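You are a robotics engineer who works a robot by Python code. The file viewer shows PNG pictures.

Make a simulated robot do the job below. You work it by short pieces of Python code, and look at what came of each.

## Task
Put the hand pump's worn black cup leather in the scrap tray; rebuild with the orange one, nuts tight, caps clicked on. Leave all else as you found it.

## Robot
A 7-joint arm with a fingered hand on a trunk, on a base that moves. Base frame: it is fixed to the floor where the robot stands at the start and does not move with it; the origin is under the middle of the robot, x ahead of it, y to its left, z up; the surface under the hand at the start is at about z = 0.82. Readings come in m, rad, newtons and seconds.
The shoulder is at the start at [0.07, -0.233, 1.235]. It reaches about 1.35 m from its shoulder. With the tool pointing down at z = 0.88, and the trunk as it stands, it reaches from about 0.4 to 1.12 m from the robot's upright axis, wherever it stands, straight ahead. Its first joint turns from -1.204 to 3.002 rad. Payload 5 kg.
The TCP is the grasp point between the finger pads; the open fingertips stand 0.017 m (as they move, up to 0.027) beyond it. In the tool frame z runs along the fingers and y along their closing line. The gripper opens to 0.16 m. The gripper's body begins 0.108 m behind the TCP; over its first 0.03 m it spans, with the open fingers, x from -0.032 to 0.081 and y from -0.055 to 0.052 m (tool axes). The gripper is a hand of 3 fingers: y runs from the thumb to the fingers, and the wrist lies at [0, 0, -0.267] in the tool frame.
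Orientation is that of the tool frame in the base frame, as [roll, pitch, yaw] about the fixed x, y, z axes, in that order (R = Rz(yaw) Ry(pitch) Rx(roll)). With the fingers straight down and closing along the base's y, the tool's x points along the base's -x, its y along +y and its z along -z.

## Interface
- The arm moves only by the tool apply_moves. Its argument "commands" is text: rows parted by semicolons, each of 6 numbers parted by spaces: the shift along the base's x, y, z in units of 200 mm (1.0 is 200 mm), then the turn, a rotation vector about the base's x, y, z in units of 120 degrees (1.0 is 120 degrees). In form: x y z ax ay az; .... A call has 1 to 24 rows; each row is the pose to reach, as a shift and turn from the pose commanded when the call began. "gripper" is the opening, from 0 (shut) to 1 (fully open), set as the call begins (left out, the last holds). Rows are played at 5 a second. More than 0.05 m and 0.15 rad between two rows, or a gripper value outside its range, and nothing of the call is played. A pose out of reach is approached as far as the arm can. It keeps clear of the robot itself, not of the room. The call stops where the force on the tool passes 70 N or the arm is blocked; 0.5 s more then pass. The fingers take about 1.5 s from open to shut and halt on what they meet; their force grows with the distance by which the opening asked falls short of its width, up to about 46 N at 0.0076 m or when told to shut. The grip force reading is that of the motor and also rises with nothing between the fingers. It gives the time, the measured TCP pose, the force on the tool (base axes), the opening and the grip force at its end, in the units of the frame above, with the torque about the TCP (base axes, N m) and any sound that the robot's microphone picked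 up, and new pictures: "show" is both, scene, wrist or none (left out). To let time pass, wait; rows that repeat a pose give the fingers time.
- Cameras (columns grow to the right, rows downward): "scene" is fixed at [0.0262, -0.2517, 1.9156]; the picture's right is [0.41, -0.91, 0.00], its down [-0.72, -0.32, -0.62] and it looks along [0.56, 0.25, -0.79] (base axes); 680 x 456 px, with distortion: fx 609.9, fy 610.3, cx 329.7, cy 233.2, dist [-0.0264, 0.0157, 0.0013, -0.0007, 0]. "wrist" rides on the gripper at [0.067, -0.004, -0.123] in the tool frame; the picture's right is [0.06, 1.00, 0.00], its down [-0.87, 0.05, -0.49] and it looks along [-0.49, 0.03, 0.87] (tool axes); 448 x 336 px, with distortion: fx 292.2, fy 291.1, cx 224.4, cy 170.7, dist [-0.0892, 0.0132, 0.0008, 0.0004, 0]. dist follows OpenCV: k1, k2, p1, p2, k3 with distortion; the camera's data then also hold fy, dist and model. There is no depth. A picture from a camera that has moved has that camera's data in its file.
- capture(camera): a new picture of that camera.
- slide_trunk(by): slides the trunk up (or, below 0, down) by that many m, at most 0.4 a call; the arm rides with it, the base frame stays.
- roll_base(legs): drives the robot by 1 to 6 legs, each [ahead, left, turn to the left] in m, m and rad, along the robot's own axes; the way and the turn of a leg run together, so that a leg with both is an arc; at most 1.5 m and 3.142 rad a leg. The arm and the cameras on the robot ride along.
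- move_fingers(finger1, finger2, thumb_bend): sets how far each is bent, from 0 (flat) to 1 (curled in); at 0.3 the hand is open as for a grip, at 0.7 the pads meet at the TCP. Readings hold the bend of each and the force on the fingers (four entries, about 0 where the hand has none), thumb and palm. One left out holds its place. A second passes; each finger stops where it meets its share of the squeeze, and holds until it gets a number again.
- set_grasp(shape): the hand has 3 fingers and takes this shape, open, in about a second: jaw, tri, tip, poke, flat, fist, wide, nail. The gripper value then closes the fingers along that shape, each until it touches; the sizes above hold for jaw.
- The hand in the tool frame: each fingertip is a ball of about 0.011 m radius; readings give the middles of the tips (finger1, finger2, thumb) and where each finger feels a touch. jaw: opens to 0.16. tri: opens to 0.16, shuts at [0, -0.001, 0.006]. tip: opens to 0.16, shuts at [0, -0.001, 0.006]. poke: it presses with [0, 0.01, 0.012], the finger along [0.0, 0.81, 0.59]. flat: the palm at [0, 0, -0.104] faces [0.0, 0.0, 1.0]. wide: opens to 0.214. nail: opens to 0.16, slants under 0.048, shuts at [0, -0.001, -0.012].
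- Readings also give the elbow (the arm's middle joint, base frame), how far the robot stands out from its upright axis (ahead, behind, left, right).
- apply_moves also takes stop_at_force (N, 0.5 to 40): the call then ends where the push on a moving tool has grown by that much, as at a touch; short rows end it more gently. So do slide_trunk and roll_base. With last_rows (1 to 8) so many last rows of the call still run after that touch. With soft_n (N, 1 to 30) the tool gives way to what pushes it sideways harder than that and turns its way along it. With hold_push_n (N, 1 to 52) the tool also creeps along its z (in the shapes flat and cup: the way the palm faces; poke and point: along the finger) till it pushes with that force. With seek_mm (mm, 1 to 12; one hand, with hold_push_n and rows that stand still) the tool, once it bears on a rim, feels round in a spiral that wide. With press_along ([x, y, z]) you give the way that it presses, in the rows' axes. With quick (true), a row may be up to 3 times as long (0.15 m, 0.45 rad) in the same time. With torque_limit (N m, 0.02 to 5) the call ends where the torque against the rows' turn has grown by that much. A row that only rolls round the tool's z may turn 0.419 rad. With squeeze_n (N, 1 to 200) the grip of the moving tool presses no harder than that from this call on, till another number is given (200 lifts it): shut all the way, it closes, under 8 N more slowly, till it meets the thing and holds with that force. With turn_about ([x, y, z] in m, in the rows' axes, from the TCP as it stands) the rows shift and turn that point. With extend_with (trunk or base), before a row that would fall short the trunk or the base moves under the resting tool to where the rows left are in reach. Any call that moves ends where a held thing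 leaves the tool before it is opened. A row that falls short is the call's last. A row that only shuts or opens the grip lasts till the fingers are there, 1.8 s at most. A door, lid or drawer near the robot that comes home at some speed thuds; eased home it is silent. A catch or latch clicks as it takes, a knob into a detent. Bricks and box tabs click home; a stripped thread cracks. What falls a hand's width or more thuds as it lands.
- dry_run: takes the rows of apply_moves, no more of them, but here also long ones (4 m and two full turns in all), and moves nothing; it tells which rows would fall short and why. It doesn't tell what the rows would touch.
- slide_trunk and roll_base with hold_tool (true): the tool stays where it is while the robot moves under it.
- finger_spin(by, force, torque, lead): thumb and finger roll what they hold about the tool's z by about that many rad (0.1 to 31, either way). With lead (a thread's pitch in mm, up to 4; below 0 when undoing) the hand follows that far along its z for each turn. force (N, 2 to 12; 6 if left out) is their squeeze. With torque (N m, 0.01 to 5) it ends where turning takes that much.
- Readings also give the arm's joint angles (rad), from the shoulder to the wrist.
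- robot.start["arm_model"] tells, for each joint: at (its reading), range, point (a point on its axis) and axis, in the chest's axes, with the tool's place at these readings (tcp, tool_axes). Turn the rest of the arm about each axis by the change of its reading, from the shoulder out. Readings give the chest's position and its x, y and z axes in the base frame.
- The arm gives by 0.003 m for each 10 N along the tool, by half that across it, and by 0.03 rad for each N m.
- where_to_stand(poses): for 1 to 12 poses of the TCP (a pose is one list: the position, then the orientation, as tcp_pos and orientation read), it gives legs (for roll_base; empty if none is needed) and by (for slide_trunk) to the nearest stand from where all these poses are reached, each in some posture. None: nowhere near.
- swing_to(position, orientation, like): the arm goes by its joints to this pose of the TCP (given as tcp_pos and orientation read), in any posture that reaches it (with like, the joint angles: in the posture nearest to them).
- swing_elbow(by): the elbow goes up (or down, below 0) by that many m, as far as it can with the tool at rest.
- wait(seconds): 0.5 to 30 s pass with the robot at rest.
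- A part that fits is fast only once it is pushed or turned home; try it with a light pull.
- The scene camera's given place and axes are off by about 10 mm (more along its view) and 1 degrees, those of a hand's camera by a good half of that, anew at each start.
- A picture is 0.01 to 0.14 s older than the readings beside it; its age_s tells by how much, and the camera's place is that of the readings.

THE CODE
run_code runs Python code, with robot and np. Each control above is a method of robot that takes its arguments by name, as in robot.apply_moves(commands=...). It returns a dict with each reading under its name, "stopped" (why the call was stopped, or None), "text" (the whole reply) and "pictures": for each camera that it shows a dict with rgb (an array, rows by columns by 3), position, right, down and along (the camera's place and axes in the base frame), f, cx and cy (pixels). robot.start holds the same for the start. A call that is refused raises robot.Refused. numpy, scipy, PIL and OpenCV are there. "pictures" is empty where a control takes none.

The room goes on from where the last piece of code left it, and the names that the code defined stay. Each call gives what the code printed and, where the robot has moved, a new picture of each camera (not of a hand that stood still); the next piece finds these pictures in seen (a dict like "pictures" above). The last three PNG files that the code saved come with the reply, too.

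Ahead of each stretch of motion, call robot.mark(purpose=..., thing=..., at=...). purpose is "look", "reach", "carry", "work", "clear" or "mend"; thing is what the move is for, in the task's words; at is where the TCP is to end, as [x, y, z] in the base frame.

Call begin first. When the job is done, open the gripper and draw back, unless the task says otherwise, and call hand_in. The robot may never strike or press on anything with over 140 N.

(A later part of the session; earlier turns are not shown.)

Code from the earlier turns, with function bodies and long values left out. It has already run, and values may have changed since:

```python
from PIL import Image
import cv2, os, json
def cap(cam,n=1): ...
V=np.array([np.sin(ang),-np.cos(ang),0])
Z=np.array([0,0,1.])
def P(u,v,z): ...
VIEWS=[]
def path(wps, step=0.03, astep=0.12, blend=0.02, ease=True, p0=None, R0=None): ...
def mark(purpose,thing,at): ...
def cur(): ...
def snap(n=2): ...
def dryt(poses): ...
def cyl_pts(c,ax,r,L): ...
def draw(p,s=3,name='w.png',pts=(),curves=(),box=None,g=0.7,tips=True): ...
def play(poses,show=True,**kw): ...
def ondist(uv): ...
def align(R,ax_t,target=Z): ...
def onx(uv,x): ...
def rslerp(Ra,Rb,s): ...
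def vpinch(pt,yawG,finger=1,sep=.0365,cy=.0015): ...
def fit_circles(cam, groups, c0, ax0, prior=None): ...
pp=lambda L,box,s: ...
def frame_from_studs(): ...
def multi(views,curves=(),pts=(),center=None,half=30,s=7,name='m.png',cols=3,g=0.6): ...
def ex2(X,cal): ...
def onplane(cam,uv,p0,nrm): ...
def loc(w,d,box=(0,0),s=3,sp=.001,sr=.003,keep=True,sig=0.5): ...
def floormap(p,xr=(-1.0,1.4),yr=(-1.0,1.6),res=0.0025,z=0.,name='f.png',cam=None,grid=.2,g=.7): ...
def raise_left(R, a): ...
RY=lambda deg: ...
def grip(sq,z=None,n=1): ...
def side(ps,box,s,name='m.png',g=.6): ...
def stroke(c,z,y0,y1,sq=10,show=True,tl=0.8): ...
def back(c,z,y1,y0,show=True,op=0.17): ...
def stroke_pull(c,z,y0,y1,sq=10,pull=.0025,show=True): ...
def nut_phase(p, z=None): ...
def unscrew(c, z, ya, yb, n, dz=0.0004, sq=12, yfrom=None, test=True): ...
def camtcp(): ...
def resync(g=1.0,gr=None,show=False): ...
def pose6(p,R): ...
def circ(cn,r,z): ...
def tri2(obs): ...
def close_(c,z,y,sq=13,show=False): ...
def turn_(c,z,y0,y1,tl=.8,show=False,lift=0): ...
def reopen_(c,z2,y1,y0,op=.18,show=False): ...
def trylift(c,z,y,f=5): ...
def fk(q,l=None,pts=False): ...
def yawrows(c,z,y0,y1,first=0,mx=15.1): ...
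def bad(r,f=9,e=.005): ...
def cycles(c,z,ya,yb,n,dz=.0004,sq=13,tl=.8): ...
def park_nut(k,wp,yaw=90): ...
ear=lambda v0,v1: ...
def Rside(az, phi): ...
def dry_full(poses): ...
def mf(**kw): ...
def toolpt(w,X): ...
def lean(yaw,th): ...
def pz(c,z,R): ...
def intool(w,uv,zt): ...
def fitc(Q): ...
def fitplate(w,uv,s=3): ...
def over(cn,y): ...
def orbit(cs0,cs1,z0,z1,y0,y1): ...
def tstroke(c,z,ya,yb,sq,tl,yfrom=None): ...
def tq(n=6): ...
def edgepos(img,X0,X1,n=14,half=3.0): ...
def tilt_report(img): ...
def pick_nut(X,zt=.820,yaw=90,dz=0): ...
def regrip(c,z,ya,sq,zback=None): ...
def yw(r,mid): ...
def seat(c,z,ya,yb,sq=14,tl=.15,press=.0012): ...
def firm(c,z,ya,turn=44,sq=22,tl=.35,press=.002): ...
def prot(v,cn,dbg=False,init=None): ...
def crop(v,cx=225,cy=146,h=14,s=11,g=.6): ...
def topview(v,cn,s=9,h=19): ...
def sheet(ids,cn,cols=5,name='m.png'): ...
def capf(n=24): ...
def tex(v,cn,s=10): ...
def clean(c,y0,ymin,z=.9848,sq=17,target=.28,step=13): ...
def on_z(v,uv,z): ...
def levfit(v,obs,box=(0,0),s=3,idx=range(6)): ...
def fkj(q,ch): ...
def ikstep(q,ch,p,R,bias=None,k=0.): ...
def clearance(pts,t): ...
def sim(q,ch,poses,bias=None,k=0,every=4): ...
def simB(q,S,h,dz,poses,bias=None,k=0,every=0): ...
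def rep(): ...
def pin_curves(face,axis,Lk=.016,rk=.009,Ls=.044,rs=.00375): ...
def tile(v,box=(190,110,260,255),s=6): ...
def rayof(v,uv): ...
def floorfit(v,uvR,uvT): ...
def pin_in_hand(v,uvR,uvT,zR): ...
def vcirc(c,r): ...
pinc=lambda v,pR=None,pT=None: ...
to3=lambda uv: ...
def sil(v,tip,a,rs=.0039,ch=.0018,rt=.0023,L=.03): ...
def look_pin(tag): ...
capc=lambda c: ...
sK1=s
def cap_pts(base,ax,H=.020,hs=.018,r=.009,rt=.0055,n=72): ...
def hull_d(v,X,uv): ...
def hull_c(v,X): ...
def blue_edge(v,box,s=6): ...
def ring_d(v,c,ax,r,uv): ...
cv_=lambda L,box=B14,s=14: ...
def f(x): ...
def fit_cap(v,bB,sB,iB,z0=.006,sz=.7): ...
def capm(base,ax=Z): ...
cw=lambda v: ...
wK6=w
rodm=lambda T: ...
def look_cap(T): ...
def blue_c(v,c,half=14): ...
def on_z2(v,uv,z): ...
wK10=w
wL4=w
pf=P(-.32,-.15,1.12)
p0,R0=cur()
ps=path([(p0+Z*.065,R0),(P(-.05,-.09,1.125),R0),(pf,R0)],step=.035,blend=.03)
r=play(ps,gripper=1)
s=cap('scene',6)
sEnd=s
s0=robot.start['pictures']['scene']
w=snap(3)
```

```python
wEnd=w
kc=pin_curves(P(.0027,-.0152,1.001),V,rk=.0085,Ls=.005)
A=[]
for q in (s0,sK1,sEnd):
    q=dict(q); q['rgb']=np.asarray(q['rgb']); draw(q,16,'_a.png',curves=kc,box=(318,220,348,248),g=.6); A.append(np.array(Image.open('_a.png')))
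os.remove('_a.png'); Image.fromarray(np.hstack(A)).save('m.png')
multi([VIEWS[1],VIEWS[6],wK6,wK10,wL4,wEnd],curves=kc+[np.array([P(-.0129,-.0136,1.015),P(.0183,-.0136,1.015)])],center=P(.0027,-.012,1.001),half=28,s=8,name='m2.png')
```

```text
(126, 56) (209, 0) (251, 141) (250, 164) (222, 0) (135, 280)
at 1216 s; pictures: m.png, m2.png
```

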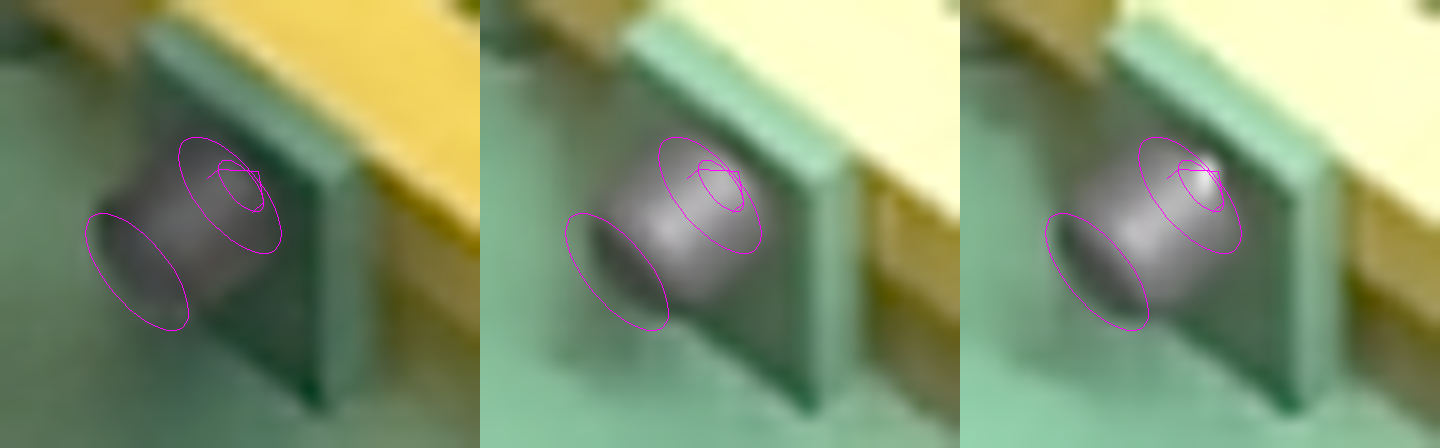

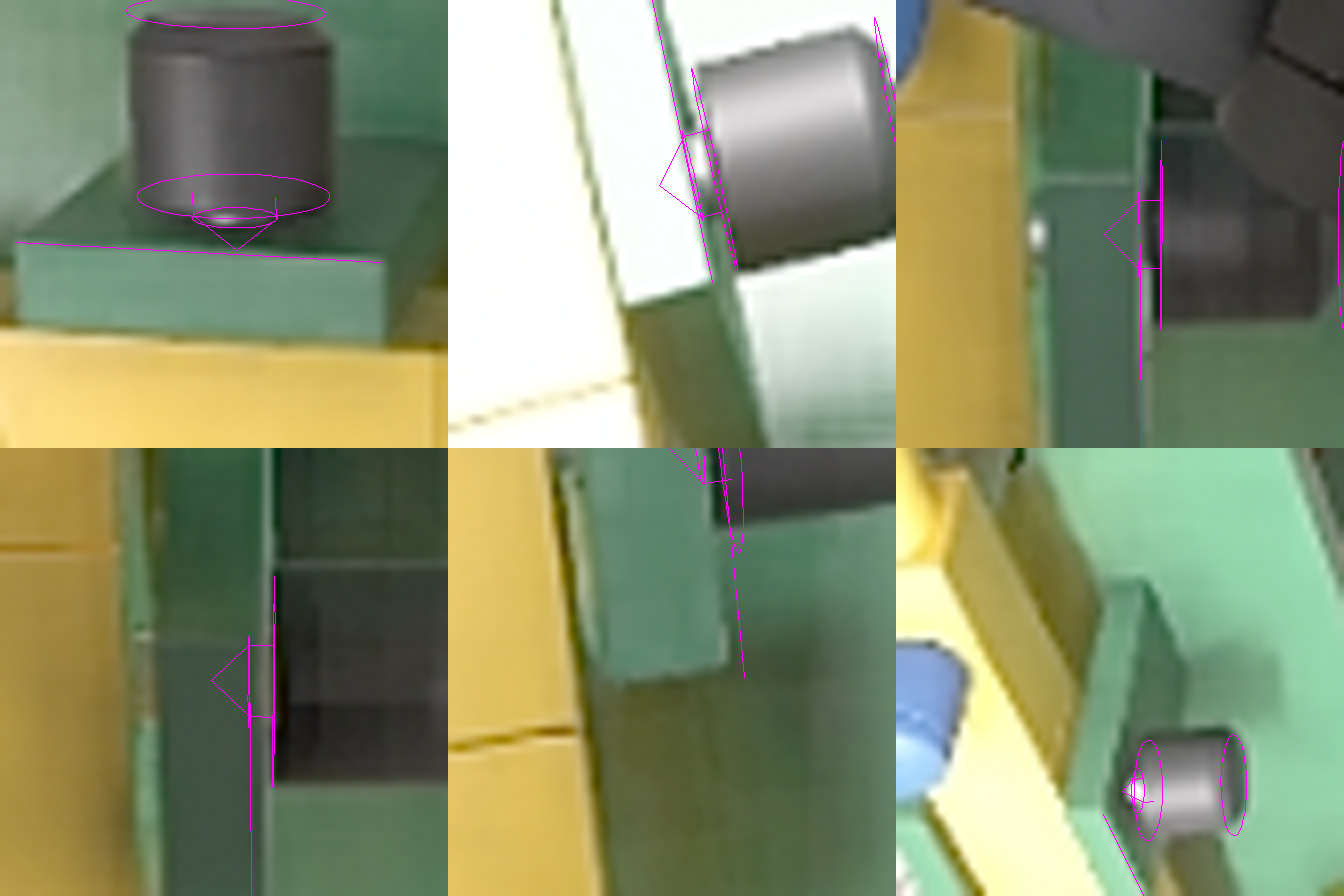

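Request:
hand_in()

```text
Handed in.
```

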